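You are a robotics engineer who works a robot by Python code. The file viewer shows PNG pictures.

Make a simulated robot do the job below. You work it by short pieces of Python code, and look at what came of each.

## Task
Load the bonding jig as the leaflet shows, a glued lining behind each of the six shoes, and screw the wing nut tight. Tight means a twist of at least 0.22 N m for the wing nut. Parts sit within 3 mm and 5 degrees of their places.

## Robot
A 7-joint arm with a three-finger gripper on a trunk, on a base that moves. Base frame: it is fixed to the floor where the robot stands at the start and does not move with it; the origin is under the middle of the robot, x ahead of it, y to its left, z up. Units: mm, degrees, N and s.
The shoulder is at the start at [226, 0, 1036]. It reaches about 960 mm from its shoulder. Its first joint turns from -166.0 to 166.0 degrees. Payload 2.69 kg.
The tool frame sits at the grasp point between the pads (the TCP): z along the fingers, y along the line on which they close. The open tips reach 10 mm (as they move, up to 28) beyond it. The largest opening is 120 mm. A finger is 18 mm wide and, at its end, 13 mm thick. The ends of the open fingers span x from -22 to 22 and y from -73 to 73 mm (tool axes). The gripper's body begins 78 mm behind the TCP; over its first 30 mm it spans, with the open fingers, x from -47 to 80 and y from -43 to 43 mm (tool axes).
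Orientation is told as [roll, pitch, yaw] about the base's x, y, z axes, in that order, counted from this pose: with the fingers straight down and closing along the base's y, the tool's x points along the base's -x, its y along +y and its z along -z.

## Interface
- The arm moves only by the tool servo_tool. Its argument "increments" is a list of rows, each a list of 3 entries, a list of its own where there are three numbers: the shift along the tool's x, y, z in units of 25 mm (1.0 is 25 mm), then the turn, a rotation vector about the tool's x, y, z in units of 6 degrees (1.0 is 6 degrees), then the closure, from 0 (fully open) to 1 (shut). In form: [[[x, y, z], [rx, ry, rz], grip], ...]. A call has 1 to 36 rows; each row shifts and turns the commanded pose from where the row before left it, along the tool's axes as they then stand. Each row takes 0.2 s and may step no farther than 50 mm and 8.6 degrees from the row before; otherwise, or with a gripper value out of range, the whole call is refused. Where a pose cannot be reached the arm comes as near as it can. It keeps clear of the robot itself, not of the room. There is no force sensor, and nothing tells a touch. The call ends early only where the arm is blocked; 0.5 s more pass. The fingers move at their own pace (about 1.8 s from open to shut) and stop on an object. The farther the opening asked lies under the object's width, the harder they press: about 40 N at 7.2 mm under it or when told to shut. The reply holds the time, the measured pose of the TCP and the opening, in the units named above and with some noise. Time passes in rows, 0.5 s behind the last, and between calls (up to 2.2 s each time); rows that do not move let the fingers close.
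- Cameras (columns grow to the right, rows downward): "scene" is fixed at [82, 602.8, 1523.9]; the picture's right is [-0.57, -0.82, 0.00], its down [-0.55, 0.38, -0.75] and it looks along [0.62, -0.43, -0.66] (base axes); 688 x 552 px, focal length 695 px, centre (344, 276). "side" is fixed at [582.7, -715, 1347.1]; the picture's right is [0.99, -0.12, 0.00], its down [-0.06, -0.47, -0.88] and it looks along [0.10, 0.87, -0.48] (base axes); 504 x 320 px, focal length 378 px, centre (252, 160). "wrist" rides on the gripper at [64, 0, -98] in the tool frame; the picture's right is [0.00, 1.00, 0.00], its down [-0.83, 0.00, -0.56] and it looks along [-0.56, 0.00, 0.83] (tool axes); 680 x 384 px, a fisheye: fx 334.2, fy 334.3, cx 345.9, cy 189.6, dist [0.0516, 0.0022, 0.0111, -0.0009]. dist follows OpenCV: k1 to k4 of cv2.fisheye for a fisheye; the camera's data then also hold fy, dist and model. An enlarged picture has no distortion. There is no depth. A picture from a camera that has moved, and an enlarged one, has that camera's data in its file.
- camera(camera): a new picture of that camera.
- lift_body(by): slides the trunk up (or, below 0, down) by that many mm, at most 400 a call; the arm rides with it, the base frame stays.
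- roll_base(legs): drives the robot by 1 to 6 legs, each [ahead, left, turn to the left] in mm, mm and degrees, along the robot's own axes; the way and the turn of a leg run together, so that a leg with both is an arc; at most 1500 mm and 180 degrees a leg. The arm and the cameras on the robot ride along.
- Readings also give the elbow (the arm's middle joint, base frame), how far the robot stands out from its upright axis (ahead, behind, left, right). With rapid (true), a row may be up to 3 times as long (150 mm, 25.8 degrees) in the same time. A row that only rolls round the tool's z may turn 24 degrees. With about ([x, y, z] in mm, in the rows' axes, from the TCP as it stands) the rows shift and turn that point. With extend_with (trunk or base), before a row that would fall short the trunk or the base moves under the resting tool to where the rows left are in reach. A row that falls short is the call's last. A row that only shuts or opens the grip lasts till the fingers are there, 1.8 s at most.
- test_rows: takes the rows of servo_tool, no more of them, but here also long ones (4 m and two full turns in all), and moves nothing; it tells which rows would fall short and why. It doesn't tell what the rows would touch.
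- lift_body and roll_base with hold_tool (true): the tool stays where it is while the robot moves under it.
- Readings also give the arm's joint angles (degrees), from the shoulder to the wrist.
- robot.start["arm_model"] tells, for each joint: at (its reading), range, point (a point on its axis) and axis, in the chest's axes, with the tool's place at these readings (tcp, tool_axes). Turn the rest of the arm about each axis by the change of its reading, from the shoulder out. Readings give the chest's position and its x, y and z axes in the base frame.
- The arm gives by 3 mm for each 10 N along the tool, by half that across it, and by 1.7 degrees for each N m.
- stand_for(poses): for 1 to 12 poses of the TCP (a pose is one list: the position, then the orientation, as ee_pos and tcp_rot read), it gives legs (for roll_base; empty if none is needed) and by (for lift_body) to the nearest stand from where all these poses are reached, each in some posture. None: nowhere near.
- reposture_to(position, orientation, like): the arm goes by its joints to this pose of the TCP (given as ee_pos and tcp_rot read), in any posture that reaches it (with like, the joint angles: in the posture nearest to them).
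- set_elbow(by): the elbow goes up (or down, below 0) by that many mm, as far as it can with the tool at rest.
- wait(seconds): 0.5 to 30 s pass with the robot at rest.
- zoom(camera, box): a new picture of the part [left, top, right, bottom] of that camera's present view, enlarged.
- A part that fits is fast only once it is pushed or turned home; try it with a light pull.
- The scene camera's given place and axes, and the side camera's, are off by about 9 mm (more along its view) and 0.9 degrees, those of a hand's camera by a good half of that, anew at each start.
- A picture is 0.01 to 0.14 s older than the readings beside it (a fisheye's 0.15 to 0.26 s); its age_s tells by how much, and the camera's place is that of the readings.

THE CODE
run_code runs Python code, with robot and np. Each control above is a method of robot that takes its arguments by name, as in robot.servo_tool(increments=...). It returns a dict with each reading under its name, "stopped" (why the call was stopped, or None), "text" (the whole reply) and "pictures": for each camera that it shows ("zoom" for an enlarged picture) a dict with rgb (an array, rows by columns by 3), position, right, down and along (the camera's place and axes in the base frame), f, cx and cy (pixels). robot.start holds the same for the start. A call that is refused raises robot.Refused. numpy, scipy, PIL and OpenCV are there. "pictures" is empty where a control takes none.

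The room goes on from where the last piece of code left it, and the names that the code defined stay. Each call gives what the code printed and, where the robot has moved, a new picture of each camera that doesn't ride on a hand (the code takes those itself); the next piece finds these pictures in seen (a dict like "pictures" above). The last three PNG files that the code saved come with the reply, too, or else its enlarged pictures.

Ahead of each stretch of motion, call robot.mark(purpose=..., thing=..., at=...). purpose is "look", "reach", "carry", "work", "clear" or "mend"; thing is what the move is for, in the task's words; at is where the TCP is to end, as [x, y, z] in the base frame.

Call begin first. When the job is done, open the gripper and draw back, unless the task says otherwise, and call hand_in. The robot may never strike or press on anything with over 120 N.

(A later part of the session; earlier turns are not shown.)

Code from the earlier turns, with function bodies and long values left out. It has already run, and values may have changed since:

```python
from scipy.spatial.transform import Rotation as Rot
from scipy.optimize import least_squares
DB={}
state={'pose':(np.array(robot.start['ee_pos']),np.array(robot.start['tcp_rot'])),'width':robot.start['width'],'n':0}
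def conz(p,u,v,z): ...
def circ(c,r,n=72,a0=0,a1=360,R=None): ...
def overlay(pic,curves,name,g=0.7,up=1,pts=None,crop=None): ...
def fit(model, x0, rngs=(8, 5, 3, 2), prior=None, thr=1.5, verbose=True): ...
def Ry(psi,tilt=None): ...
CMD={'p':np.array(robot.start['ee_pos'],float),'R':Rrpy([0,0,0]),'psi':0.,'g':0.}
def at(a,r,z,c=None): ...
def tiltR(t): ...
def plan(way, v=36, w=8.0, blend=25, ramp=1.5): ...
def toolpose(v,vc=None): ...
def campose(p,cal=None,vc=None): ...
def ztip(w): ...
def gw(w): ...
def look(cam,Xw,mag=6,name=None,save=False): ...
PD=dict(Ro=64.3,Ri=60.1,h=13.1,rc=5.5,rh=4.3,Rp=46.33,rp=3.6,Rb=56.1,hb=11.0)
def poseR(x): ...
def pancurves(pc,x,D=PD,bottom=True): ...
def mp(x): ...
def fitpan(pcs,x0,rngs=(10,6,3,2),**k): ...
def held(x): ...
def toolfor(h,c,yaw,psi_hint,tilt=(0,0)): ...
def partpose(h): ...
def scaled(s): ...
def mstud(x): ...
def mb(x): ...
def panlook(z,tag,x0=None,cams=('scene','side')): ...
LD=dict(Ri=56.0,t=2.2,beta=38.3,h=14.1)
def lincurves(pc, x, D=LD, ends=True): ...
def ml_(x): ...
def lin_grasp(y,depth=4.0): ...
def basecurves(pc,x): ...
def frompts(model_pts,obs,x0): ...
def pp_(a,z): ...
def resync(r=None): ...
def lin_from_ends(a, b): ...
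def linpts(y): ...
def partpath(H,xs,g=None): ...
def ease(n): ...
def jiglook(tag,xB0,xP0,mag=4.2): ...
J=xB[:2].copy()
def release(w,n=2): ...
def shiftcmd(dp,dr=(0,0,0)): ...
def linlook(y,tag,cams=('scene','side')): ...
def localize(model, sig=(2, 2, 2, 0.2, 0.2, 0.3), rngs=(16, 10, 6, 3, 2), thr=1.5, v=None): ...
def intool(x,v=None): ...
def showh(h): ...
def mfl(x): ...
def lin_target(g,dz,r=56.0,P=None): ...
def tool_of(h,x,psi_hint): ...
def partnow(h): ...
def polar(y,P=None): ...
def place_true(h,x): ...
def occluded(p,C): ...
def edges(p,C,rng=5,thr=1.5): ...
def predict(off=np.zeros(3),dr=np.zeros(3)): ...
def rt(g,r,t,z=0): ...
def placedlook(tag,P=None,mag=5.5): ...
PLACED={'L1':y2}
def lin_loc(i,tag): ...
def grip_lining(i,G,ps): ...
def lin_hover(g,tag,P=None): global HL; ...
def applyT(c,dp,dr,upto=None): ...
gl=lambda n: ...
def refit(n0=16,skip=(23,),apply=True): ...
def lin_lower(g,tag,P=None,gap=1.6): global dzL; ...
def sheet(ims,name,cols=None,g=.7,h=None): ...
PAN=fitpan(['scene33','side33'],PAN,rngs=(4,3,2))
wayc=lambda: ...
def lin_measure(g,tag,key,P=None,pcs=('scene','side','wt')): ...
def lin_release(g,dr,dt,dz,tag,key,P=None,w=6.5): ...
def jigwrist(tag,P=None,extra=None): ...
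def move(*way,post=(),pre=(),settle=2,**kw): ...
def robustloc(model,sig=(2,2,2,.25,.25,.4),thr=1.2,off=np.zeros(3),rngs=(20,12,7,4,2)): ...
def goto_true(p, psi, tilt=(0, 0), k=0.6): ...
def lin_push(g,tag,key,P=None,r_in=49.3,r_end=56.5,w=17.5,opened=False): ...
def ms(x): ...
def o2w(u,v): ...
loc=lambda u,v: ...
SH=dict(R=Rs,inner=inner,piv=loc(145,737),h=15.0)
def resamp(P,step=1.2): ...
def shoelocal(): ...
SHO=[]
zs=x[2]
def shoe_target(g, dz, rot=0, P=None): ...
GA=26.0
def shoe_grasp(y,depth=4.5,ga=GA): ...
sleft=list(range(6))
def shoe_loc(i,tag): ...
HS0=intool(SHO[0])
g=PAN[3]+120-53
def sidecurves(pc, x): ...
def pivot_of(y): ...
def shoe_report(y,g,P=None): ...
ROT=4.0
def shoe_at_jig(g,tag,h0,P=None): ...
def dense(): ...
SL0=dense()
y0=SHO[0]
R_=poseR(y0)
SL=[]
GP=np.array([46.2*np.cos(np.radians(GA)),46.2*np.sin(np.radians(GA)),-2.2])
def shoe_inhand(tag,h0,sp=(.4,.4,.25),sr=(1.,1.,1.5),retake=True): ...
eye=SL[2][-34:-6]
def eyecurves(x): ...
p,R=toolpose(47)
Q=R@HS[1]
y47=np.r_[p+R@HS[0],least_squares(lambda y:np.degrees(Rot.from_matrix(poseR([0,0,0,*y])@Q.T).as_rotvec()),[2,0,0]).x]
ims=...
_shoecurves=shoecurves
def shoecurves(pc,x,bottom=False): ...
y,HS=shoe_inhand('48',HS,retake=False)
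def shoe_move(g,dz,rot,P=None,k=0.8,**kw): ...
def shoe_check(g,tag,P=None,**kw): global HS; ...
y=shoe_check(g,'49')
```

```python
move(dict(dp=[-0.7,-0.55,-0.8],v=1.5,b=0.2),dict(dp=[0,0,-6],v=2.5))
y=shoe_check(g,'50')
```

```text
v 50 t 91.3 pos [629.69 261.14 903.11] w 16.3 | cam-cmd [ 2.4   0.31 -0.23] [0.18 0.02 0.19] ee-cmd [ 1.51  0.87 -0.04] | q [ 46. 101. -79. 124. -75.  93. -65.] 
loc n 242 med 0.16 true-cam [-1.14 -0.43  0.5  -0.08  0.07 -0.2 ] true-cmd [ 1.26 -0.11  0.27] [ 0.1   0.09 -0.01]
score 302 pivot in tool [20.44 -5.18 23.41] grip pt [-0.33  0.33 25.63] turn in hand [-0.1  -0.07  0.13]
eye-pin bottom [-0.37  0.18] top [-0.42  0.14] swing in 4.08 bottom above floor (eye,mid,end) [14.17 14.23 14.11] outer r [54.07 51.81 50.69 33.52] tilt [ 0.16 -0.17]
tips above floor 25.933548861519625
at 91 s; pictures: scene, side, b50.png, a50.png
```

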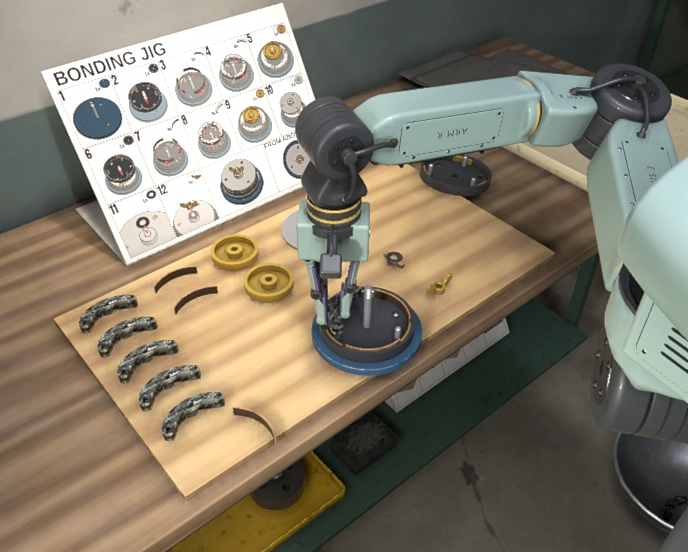

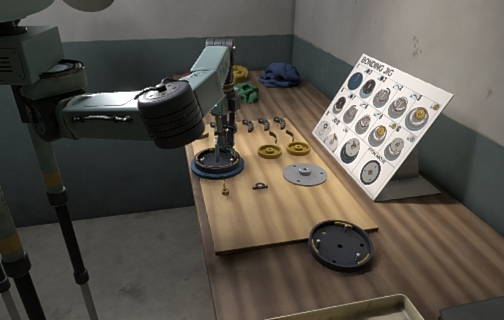

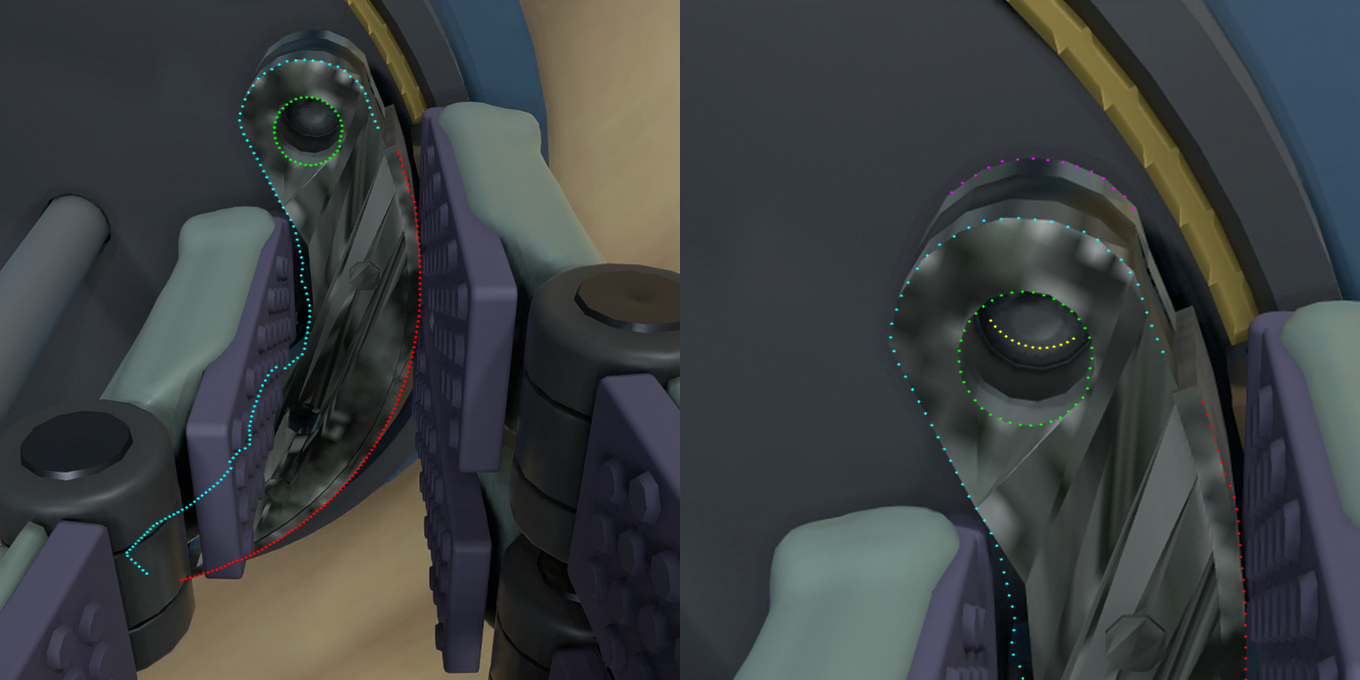

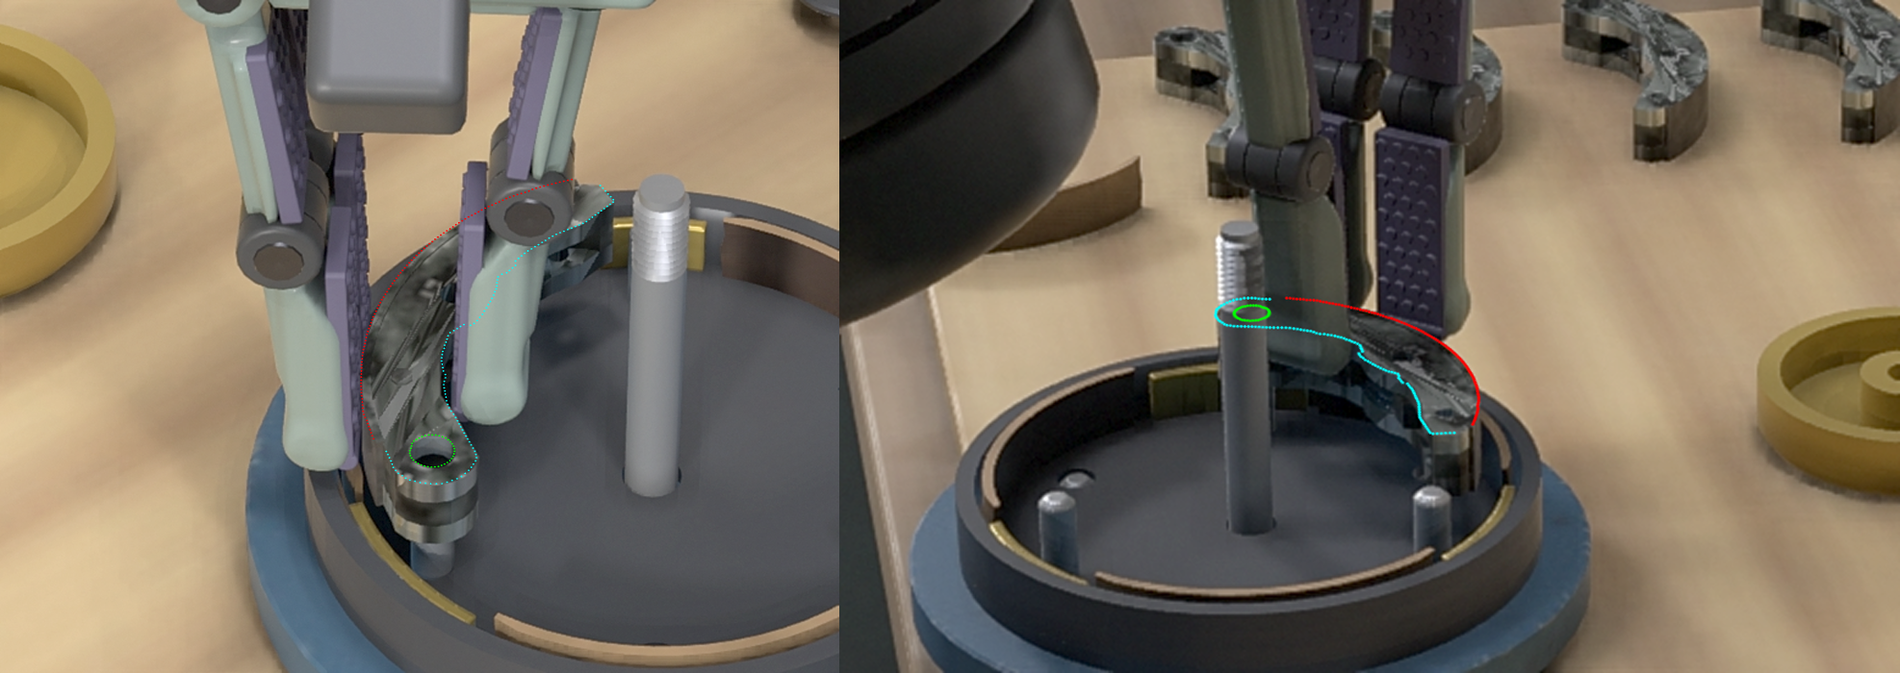

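```python
def shoe_dz(gap=1.1):
    gp=HS[0]+HS[1]@[GP[0],GP[1],0]
    return LD['h']+gap+(ztip(16.3)-gp[2])-SH['h']
dz=shoe_dz();print(dz)
move(shoe_move(g,dz+0.6,ROT,k=1,v=3.5,b=0.5),shoe_move(g,dz,-0.8,k=1,v=1.5),w=2.5)
y=shoe_check(g,'51')
```

```text
3.559285693205709
v 51 t 93.2 pos [629.97 262.71 893.13] w 16.3 | cam-cmd [1.6  0.26 0.43] [0.05 0.15 0.01] ee-cmd [2.63 0.45 0.1 ] | q [ 46. 100. -80. 124. -76.  93. -70.] 
loc n 234 med 0.15 true-cam [-0.14 -0.38  0.05 -0.01  0.15 -0.15] true-cmd [ 1.47 -0.12  0.48] [ 0.03  0.3  -0.14]
Traceback (most recent call last):
  File "code84", line 17, in shoe_check
    p,R=jigwrist(tag,P);y,HS=shoe_inhand(tag,HS,**kw);shoe_report(y,g,P);PP=PAN if P is None else P
                             ~~~~~~~~~~~^^^^^^^^^^^^^
  File "code82", line 24, in shoe_inhand
    y2=fit(mdl,y,rngs=rg,thr=2,prior=pri,verbose=False)
  File "code12", line 53, in fit
    s=least_squares(f,x,loss='cauchy',f_scale=max(0.5,rng/5)); x=s.x
  File "code12", line 50, in f
    r=[((proj(DB[pc],C[e[0]])-e[1])*e[2]).sum(1) for (pc,C),e in zip(model(x),E) if len(e[0])]
                     ~^^^^^^
IndexError: index 14 is out of bounds for axis 0 with size 14
at 93 s; pictures: scene, side, 388_zoom.png, 389_zoom.png, 390_zoom.png
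```

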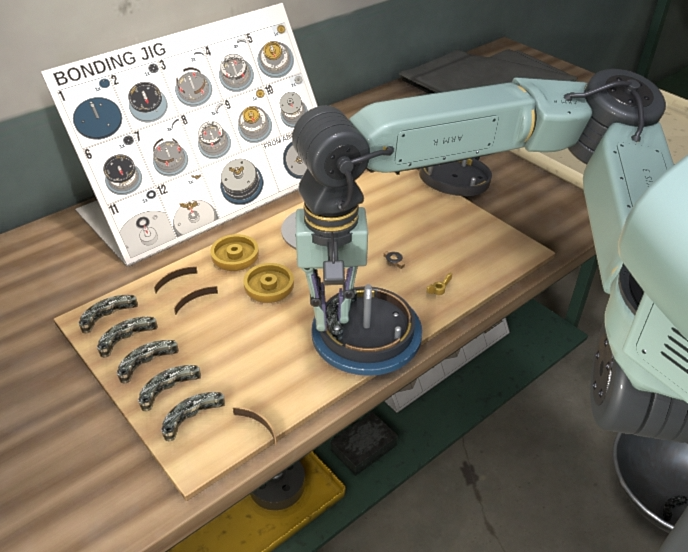

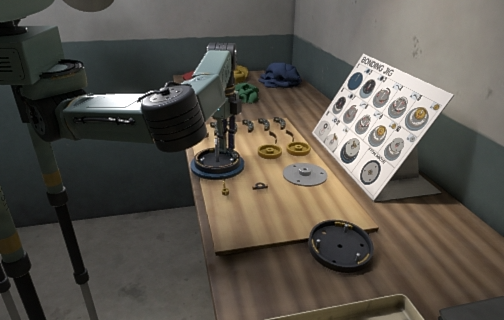

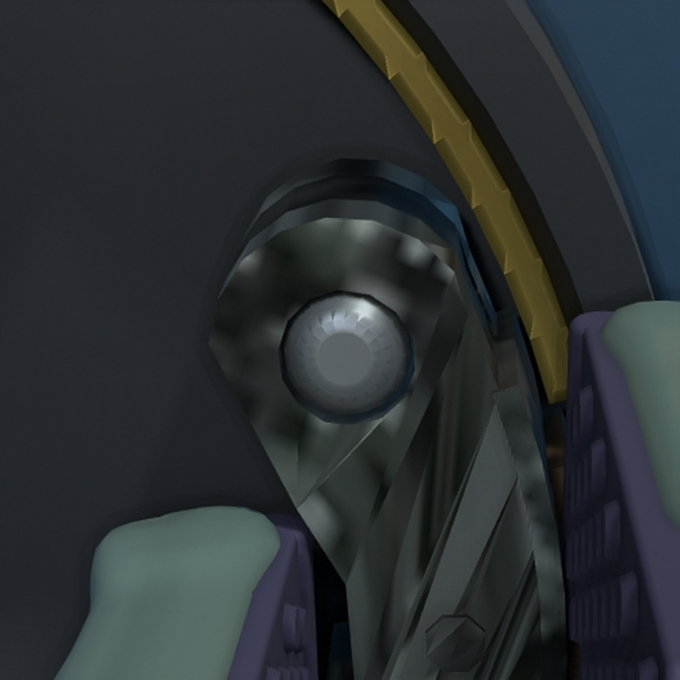

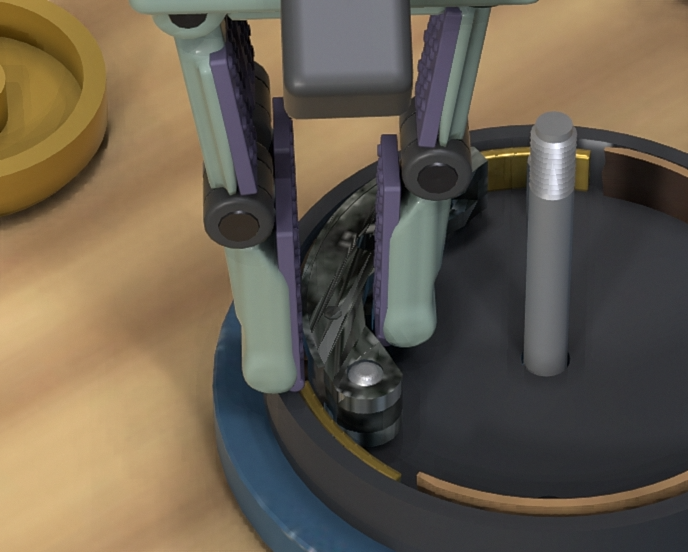

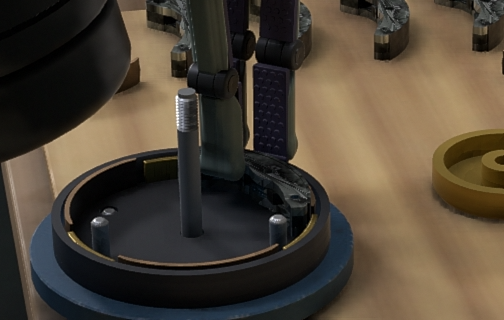

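```python
ang=np.degrees(np.arctan2(*(eye[:,:2]-SH['piv']).T[::-1]));eyeb=eye[(ang>70)&(ang<165)]
def shoecurves(pc,x,bottom=False):
    R=poseR(x);c=np.array(x[:3]);L=[c+C@R.T for C in SL]
    if DB[pc]['cam']=='wrist' and pc.startswith('wh'):
        L.append(c+(eyeb-[0,0,15.1])@R.T);L.append(circ(c+R@[*SH['piv'],-15.1],4.0,14,296-45,296+45,R=R))
    return [(pc,C) for C in L]
y,HS_=shoe_inhand('51',HS,retake=False);shoe_report(y,g)
def shoe_placed(g,tag,key,P=None,y0=None):
    PP=PAN if P is None else P
    p,R=jigwrist(tag,P);y0=shoe_target(g,0,-0.5,P) if y0 is None else y0
    m_=at(g+15,45,y0[2],PP[:2]);look('wrist',m_,3,'ws'+tag);look('scene',m_,6,'scene'+tag);look('side',m_,6,'side'+tag);pcs=['ws'+tag,'scene'+tag,'side'+tag]
    mdl=lambda y:sum([shoecurves(pc,y) for pc in pcs],[]);best=None
    for dz_,ro in ((0,0),(0,2),(2,0),(3.5,0),(0,-1.5)):
        yi=shoe_target(g,dz_,ro,P);pin=pivot_of(yi)[:2]
        y2=fit(mdl,yi,rngs=(8,5,3,2),thr=2,verbose=False,prior=lambda y:np.r_[(pivot_of(y)[:2]-pin)/0.2,y[4:6]/1.5])
        sc=sum(len(edges(DB[pc],C,1.5,2)[0]) for pc,C in mdl(y2))
        if best is None or sc>best[0]: best=(sc,y2)
    y2=best[1];print('score',best[0]);shoe_report(y2,g,P);PLACED[key]=y2
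    sheet([overlay(pc,[C for q,C in shoecurves(pc,y2)],None,g=.6) for pc in pcs],f'a{tag}.png',h=600)
    return y2
move(pre=[gw(22.5)]*2);assert state['width']>20.5
y=shoe_placed(g,'52','S1')
```

```text
score 271 pivot in tool [20.48 -5.15 23.31] grip pt [-0.31  0.33 25.45] turn in hand [-0.17 -0.16  0.09]
eye-pin bottom [0.11 0.05] top [0.11 0.05] swing in -0.58 bottom above floor (eye,mid,end) [3.93 3.94 3.95] outer r [55.15 55.25 54.99 36.92] tilt [-0.   -0.02]
v 52 t 94.0 pos [629.86 262.71 893.12] w 21.9 | cam-cmd [1.5  0.26 0.43] [ 0.05  0.15 -0.  ] ee-cmd [2.63 0.55 0.1 ] | q [ 46. 100. -80. 124. -76.  93. -70.] 
loc n 220 med 0.16 true-cam [-0.01 -0.29 -0.32 -0.    0.17 -0.15] true-cmd [ 1.49 -0.03  0.1 ] [ 0.05  0.32 -0.15]
score 196
eye-pin bottom [-0.03  0.18] top [-0.12  0.13] swing in -0.42 bottom above floor (eye,mid,end) [1.18 1.36 1.23] outer r [55.12 55.   54.63 36.67] tilt [ 0.2  -0.32]
at 94 s; pictures: scene, side, b51.png, a51.png, a52.png
```

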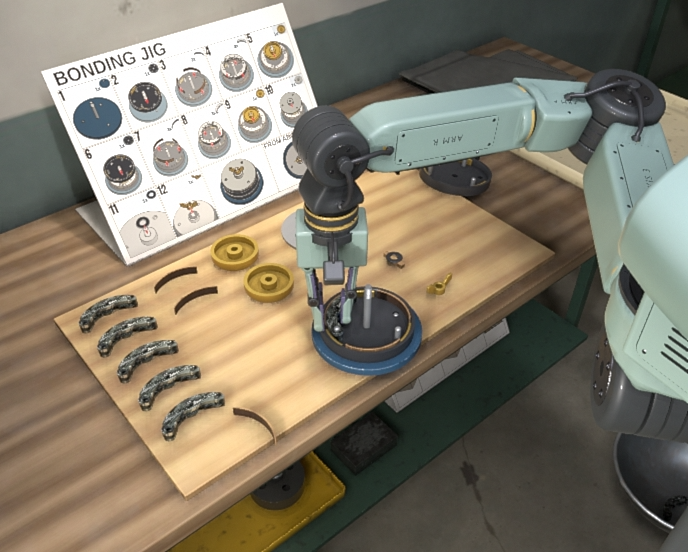

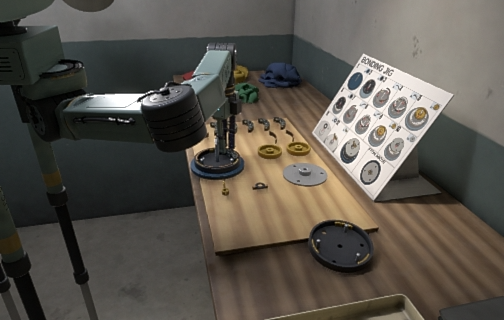

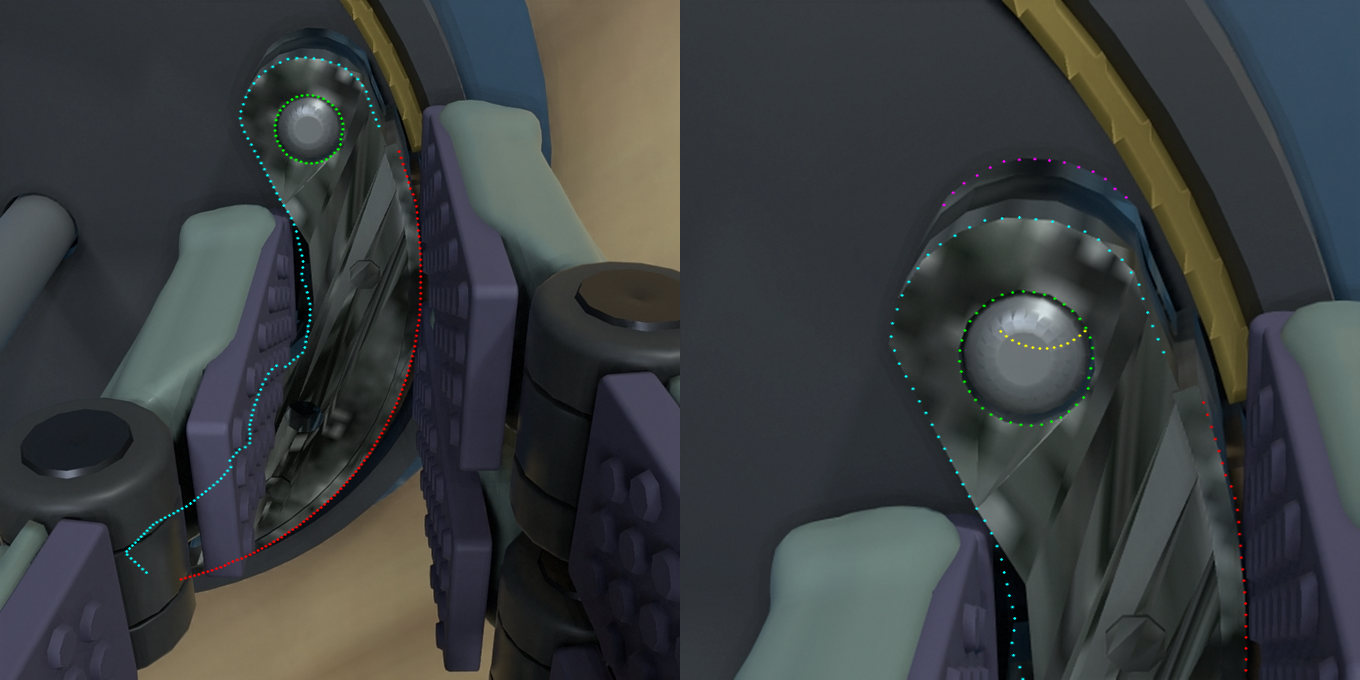

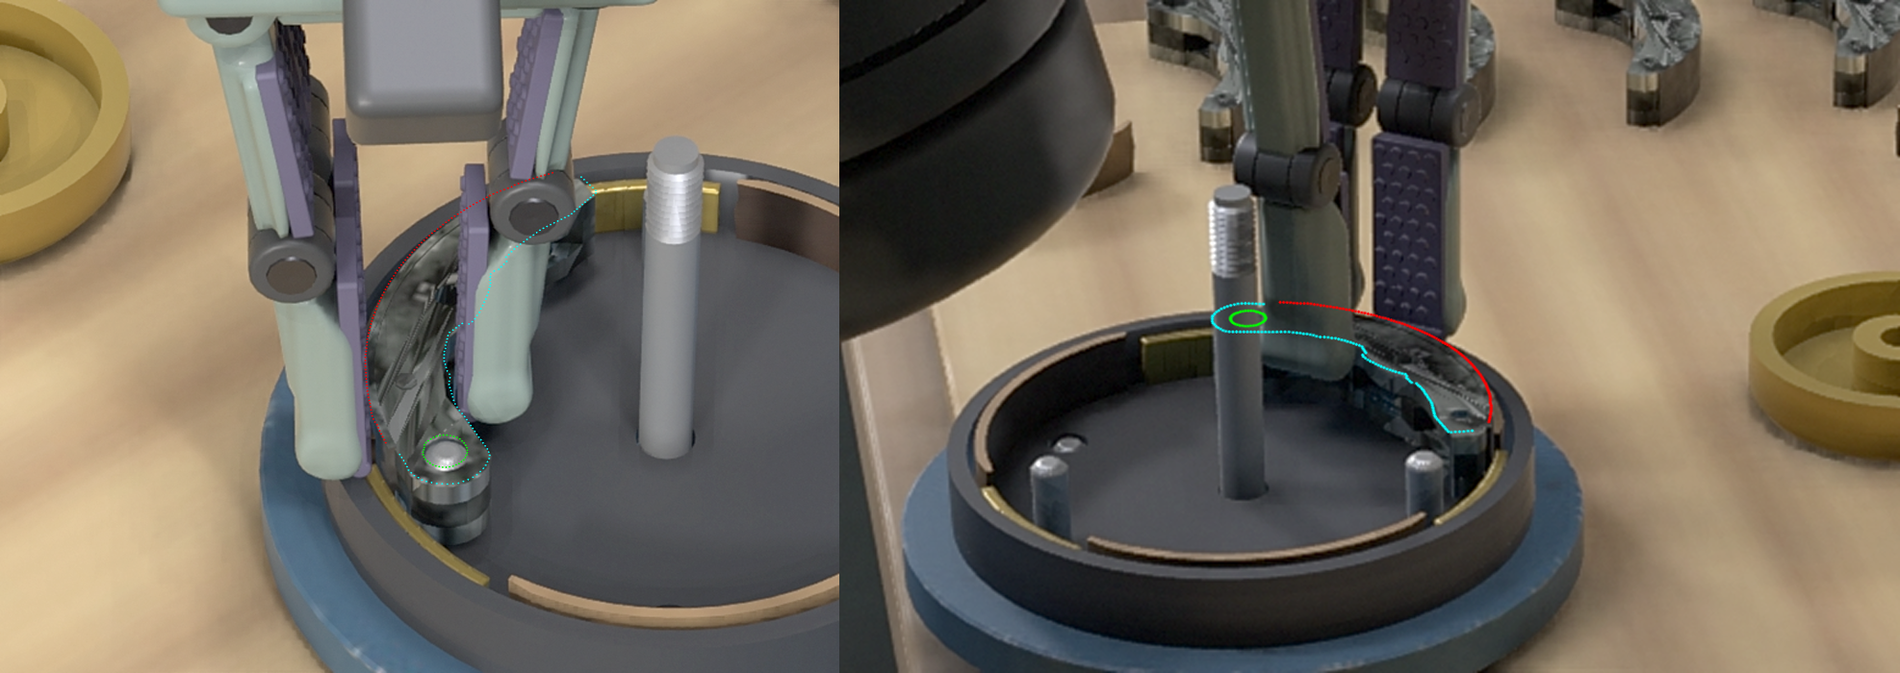

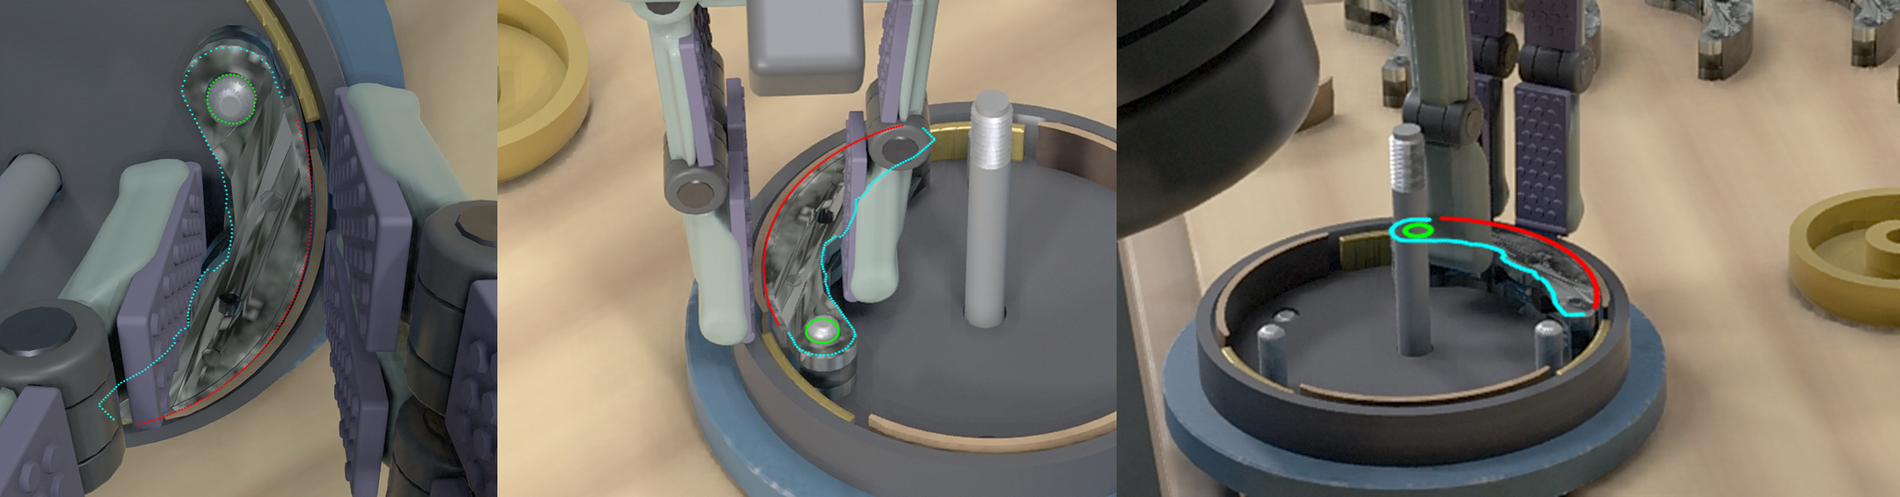

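```python
from scipy.spatial.distance import cdist
def shoepts(y): return np.vstack([y[:3]+C@poseR(y).T for C in (SL[0],SL[2])]+[y[:3]+np.c_[np.vstack(resamp(SH['inner'][:3],.5)),np.zeros(len(np.vstack(resamp(SH['inner'][:3],.5))))]@poseR(y).T])[:,:2]
for ro in (0,2,4,8): print(ro,cdist(shoepts(shoe_target(0,0,ro)),shoepts(shoe_target(-120,0,-0.5))).min(),cdist(shoepts(shoe_target(0,0,ro)),shoepts(shoe_target(120,0,-0.5))).min())
def leave(what,dz=26,inward=None):
    robot.mark(purpose='clear',thing=what,at=list(map(float,CMD['p']+[0,0,dz])))
    if inward is None: move(dict(dp=[0,0,dz],v=14),settle=0)
    else: move(dict(dp=inward,v=3,b=1),dict(dp=[0,0,dz-1],v=14),settle=0)
leave('first shoe',22)
G,ps=shoe_grasp(SHO[1])
robot.mark(purpose='reach',thing='second shoe',at=list(map(float,G)))
move(dict(dp=rt(g+26,35,0,14),g=gw(27),b=25),dict(p=G+[0,-30,45],psi=ps,tilt=[0,0],b=30),dict(p=G+[0,0,20],b=8),dict(p=G+[0,0,9],v=8),check=True)
p,R=shoe_loc(1,'54');print('tool-G',p-G)
def survey(tag,P=None,keys=()):
    PP=PAN if P is None else P
    placedlook(tag,P);pcs=['scene'+tag,'side'+tag];ims={pc:[] for pc in pcs}
    for k,g_ in keys:
        y0=PLACED[k];pin=at(g_+53,PD['Rp'],0,PP[:2])[:2];best=None
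        mdl=lambda y:sum([shoecurves(pc,y) for pc in pcs],[])
        for dz_ in (0,1.2,2.5):
            y=fit(mdl,shoe_target(g_,dz_,(g_-y0[3]+180)%360-180,P),rngs=(5,3,2),thr=2,verbose=False,prior=lambda y:np.r_[(pivot_of(y)[:2]-pin)/0.2,y[4:6]/1.])
            sc=sum(len(edges(DB[pc],C,1.2,2)[0]) for pc,C in mdl(y))
            if best is None or sc>best[0]: best=(sc,y)
        y=best[1];print(k,best[0],end=' ');shoe_report(y,g_,P);PLACED[k]=y
        for pc in pcs: ims[pc]+=[C for q,C in shoecurves(pc,y)]
    sheet(pcs,f'a{tag}.png',h=700)
survey('54',keys=[('S1',g)])
```

```text
0 4.063929418370522 4.661162841440873
2 1.885074673611133 4.613977771179284
4 0.061097363399564626 4.594121026675513
8 0.35952614424989315 4.626172750771401
v 53 t 95.3 pos [630.63 261.41 915.49] w 21.9 | cam-cmd [ 2.27 -1.04  0.8 ] [0.11 0.15 0.1 ] ee-cmd [ 2.33 -0.25 -1.  ] | q [ 46. 101. -77. 123. -74.  95. -70.] 
v 54 t 97.7 pos [614.77 495.26 880.09] w 26.8 | cam-cmd [ 1.41 -1.26 -0.48] [0.16 0.09 0.03] ee-cmd [ 1.34 -0.52 -0.28] | q [  8. 105. -90. 102. -75.  86. -24.] 
loc n 200 med 0.15 true-cam [-0.65  0.89  0.49  0.02 -0.03 -0.08] true-cmd [ 0.76 -0.36  0.01] [ 0.18  0.06 -0.05]
tool-G [ 0.76 -0.36  9.01]
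S1 260 eye-pin bottom [-0.29 -0.04] top [-0.03 -0.08] swing in -1.58 bottom above floor (eye,mid,end) [ 0.67 -0.08 -0.29] outer r [55.19 55.7  55.67 37.37] tilt [0.16 0.96]
at 98 s; pictures: scene, side, b54.png, a54.png
```

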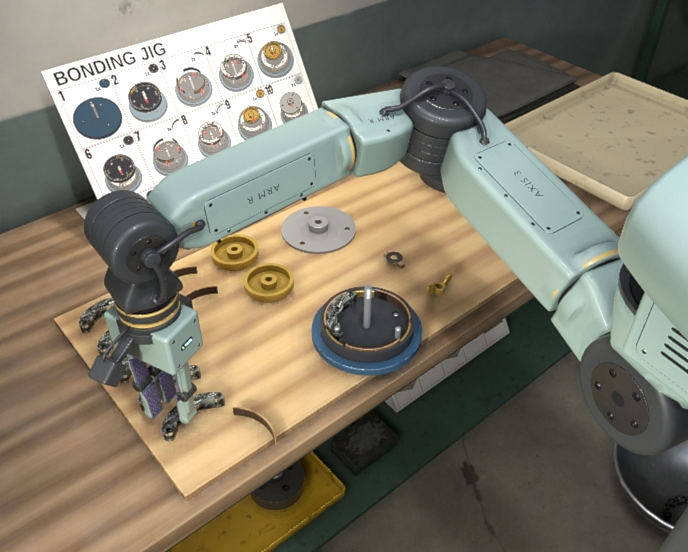

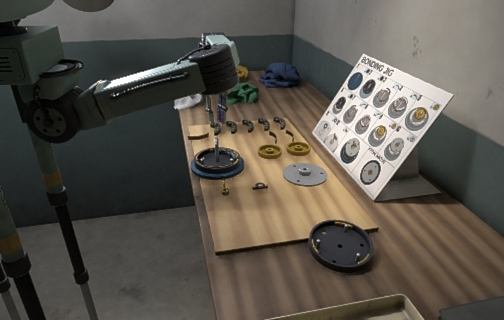

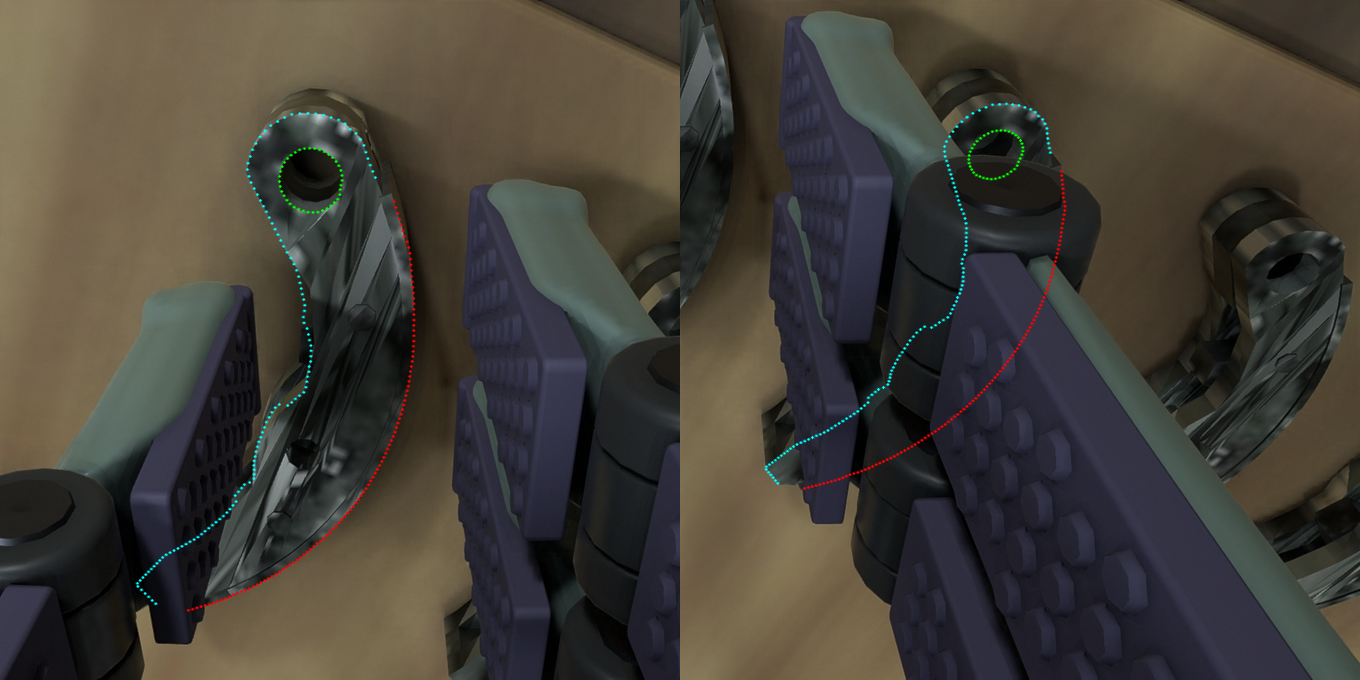

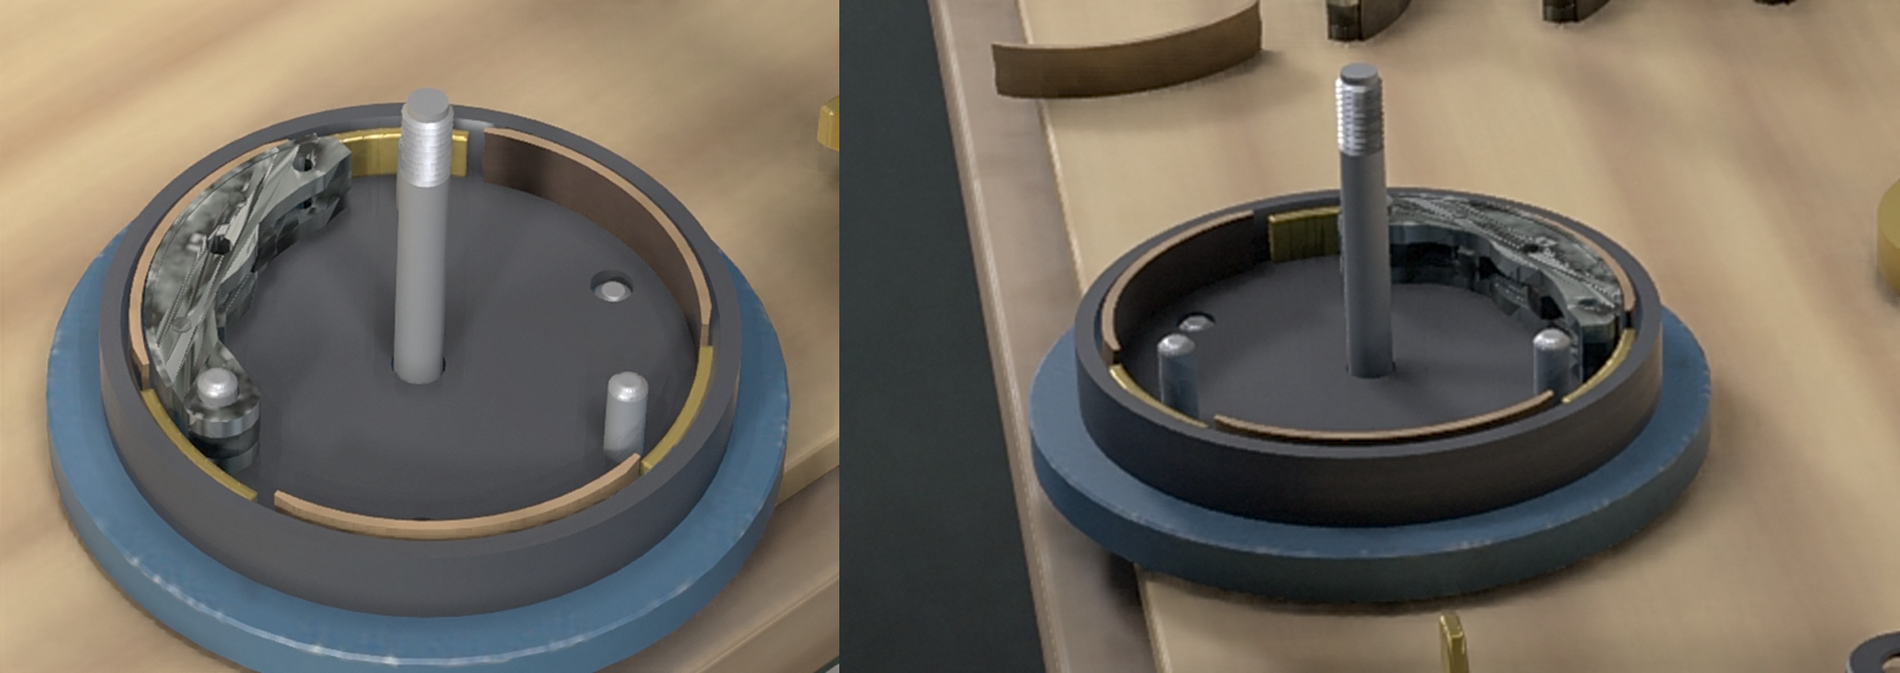

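```python
def studgap(out,h=None,pts=None,w=None):
    m=1e9
    for k,g_ in out:
        R=Ry(k[3],tiltR(k[4:]));w_=(w or 120*(1-g_))/2
        F=np.array([[x_,s*(w_+y_),z_] for s,xs_ in ((-1,(-10,0,10)),(1,(-23,-11,0,11,23))) for x_ in xs_ for y_,z_ in ((0,28),(14,28),(14,-10),(21,-24),(21,-50))])
        Q=k[:3]+F@R.T
        if h is not None: Q=np.vstack([Q,k[:3]+(h[0]+pts@h[1].T)@R.T])
        Q=Q[Q[:,2]<927]
        if len(Q): m=min(m,np.hypot(*(Q[:,:2]-J).T).min()-5)
    return m
SPTS=np.vstack([SL[0],SL[2]])-[0,0,15.7]
def grip_shoe(i,G,ps,tag,depth=4.5):
    global HS
    move(goto_true(G,ps,k=0.8),v=6)
    p,R=shoe_loc(i,tag);d=zs-(p[2]-ztip(16));print('tool-G',p-G,'depth',d)
    assert 3.2<d<6.5
    h=intool(SHO[i]);gp=h[0]+h[1]@GP;HS=(h[0]+[-0.5,-gp[1]+0.3,0.3],h[1])
    move(pre=[gw(6)]*2);assert 14.5<state['width']<19.5,state['width']
    sleft.remove(i)
grip_shoe(1,G,ps,'55')
g=PAN[3]-53;ROT=2.5
t=tool_of(HS,shoe_target(g,21.5,ROT),g+GA-90);print(t)
way=[dict(dp=[0,0,24],b=12,v=14),dict(p=[700,290,930],psi=-100,b=50),dict(t,p=t['p']+rt(g+45,45,0,18),psi=t['psi']+12,b=35),dict(t,p=t['p']+[0,0,9],b=6),dict(t,v=6)]
sg=studgap(plan(way),HS,SPTS,16.3);print('stud gap',sg);assert sg>6
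robot.mark(purpose='carry',thing='second shoe onto its pin',at=list(map(float,t['p']-[0,0,18])))
move(*way,check=True)
y=shoe_check(g,'57',sp=(.7,.7,.3),sr=(1.5,1.5,1.5))
```

```text
v 55 t 99.0 pos [613.76 497.73 870.02] w 26.8 | cam-cmd [ 1.01  0.92 -1.55] [ 0.34  0.21 -0.  ] ee-cmd [0.75 0.59 0.03] | q [  7. 105. -91. 102. -76.  86. -24.] 
loc n 188 med 0.11 true-cam [ 0.2  -0.81  1.68  0.   -0.02  0.03] true-cmd [1.21 0.12 0.12] [0.35 0.18 0.02]
tool-G [0.6  0.41 0.12] depth 4.38146576804877
v 56 t 100.2 pos [614.32 496.85 870.93] w 16.2 | cam-cmd [ 1.58  0.04 -0.64] [ 0.08 -0.27 -0.05] ee-cmd [ 0.65  0.69 -0.07] | q [  7. 105. -92. 102. -76.  86. -23.] 
{'p': array([628.27, 182.51, 910.78]), 'psi': np.float64(-153.79770565362745), 'tilt': array([ 0.13, -0.21])}
stud gap 18.570906232225433
v 57 t 104.3 pos [630.34 182.41 909.8 ] w 16.2 | cam-cmd [ 2.07 -0.1  -0.98] [0.09 0.11 0.21] ee-cmd [ 2.63  0.39 -1.78] | q [ 60. 107. -80. 126. -70.  88.  40.] 
loc n 222 med 0.17 true-cam [-1.01 -0.11  0.87  0.11  0.24 -0.22] true-cmd [ 1.06 -0.21 -0.11] [ 0.2   0.35 -0.01]
score 278 pivot in tool [19.93 -4.9  23.5 ] grip pt [-0.9   0.38 25.76] turn in hand [-0.28  0.5   0.12]
eye-pin bottom [ 0.82 -0.28] top [ 0.76 -0.32] swing in 2.63 bottom above floor (eye,mid,end) [21.22 21.01 20.92] outer r [55.14 53.4  52.09 35.1 ] tilt [ 0.17 -0.22]
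tips above floor 32.99378537024586
at 104 s; pictures: scene, side, b55.png, b57.png, a57.png
```

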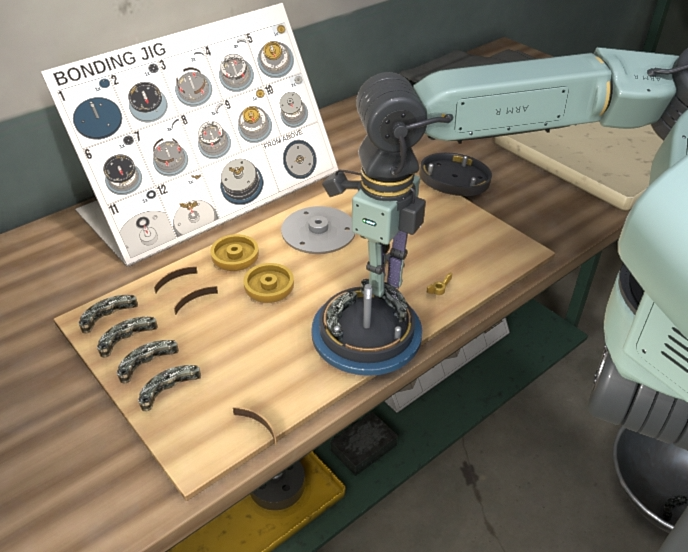

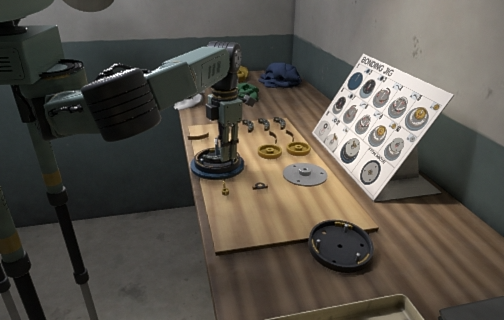

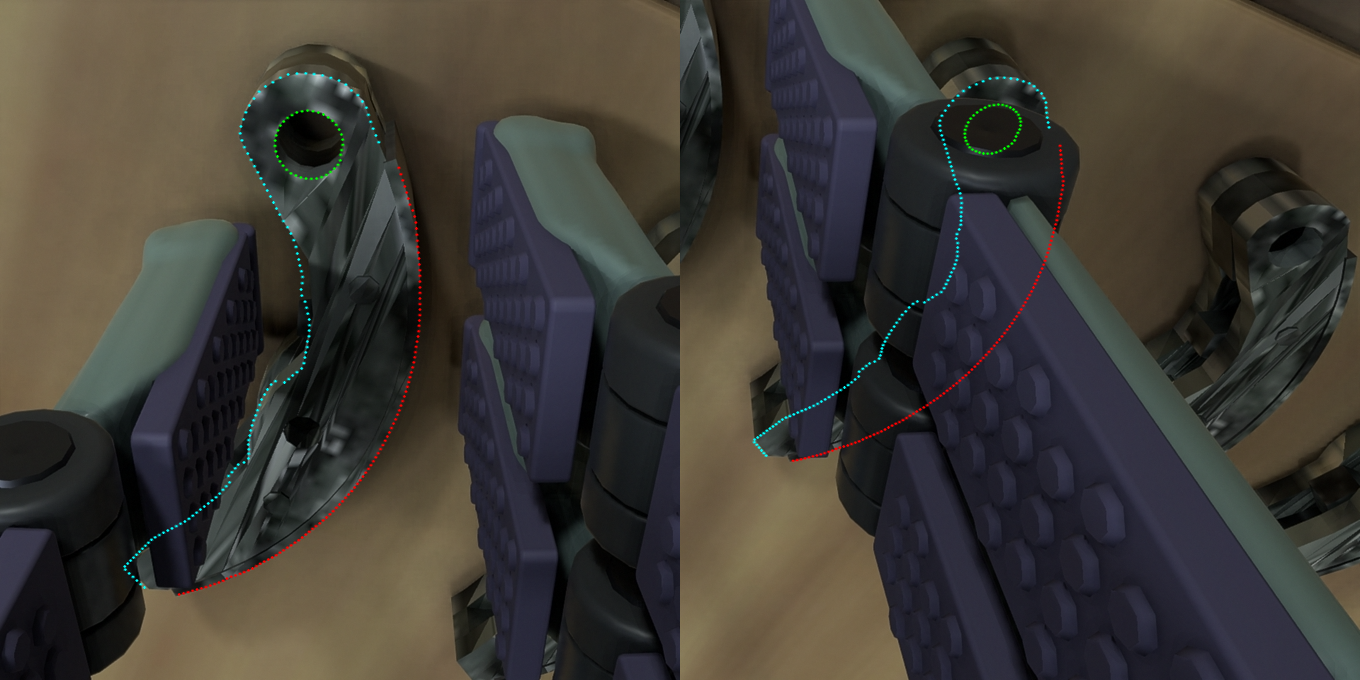

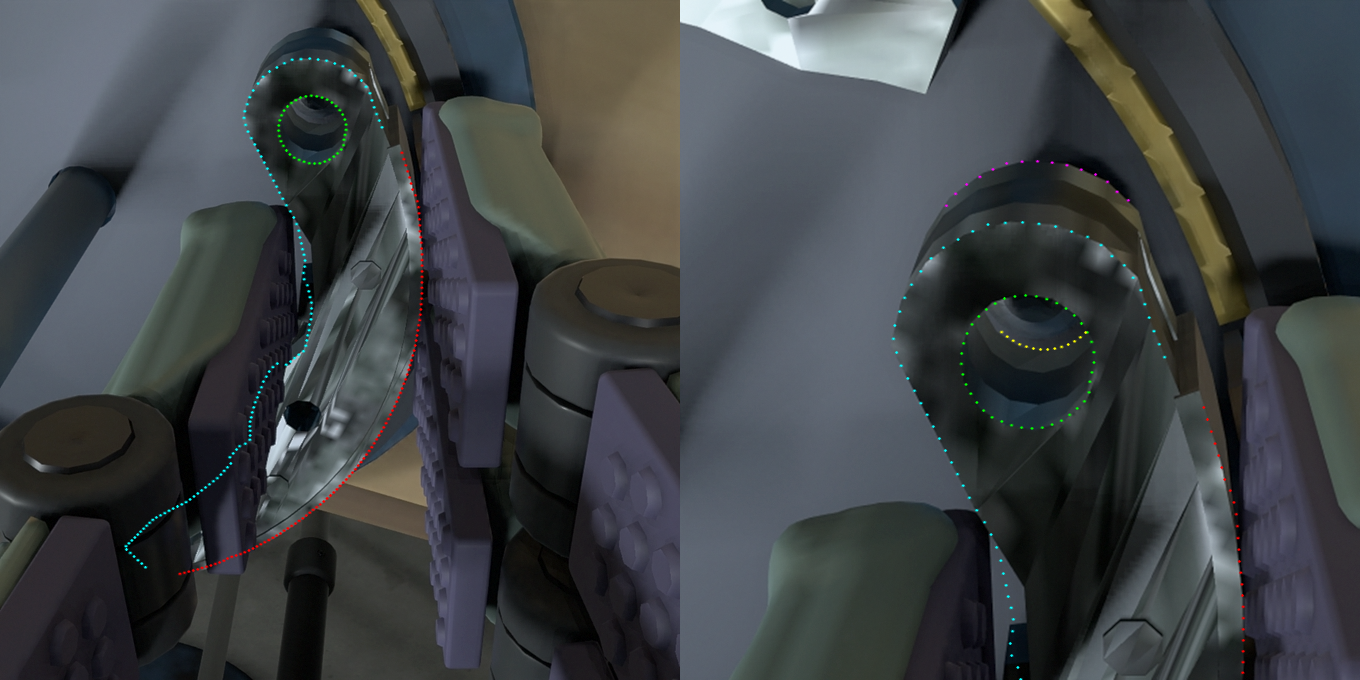

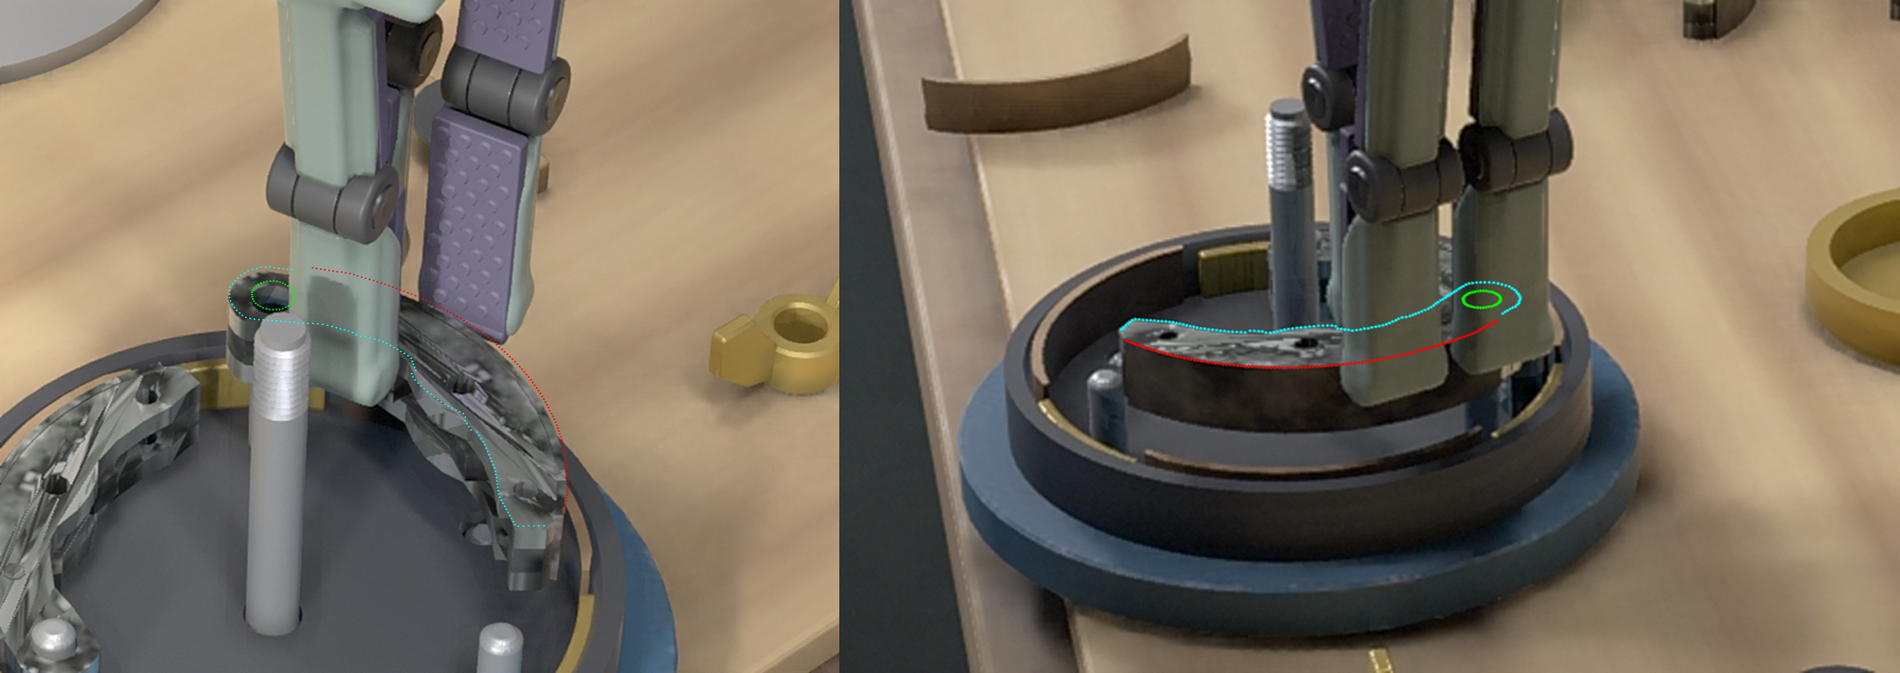

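```python
import inspect, types
names=[k for k,v in globals().items() if isinstance(v,types.FunctionType)]
robot.mark(purpose='carry',thing='second shoe',at=list(map(float,CMD['p']+[-0.8,0.3,-20])))
move(dict(dp=[-0.8,0.3,-1],v=1.5,b=.2),dict(dp=[0,0,-6],v=2.5))
y=shoe_check(g,'58')
```

```text
v 58 t 105.8 pos [630.43 182.52 903.54] w 16.2 | cam-cmd [ 2.96 -0.29 -0.24] [-0.    0.21  0.34] ee-cmd [0.63 0.09 0.72] | q [ 60. 107. -81. 126. -71.  87.  41.] 
loc n 236 med 0.16 true-cam [-2.18  0.11  1.37  0.15  0.19 -0.21] true-cmd [ 0.78 -0.18  1.13] [0.15 0.4  0.13]
score 274 pivot in tool [19.73 -4.91 24.16] grip pt [-1.11  0.39 26.28] turn in hand [ 0.19 -0.46 -0.09]
eye-pin bottom [-0.65 -0.03] top [-0.56 -0.05] swing in 2.39 bottom above floor (eye,mid,end) [14.77 14.95 15.21] outer r [54.13 53.24 52.87 34.92] tilt [0.08 0.33]
tips above floor 27.2363535872297
at 106 s; pictures: scene, side, b58.png, a58.png
```

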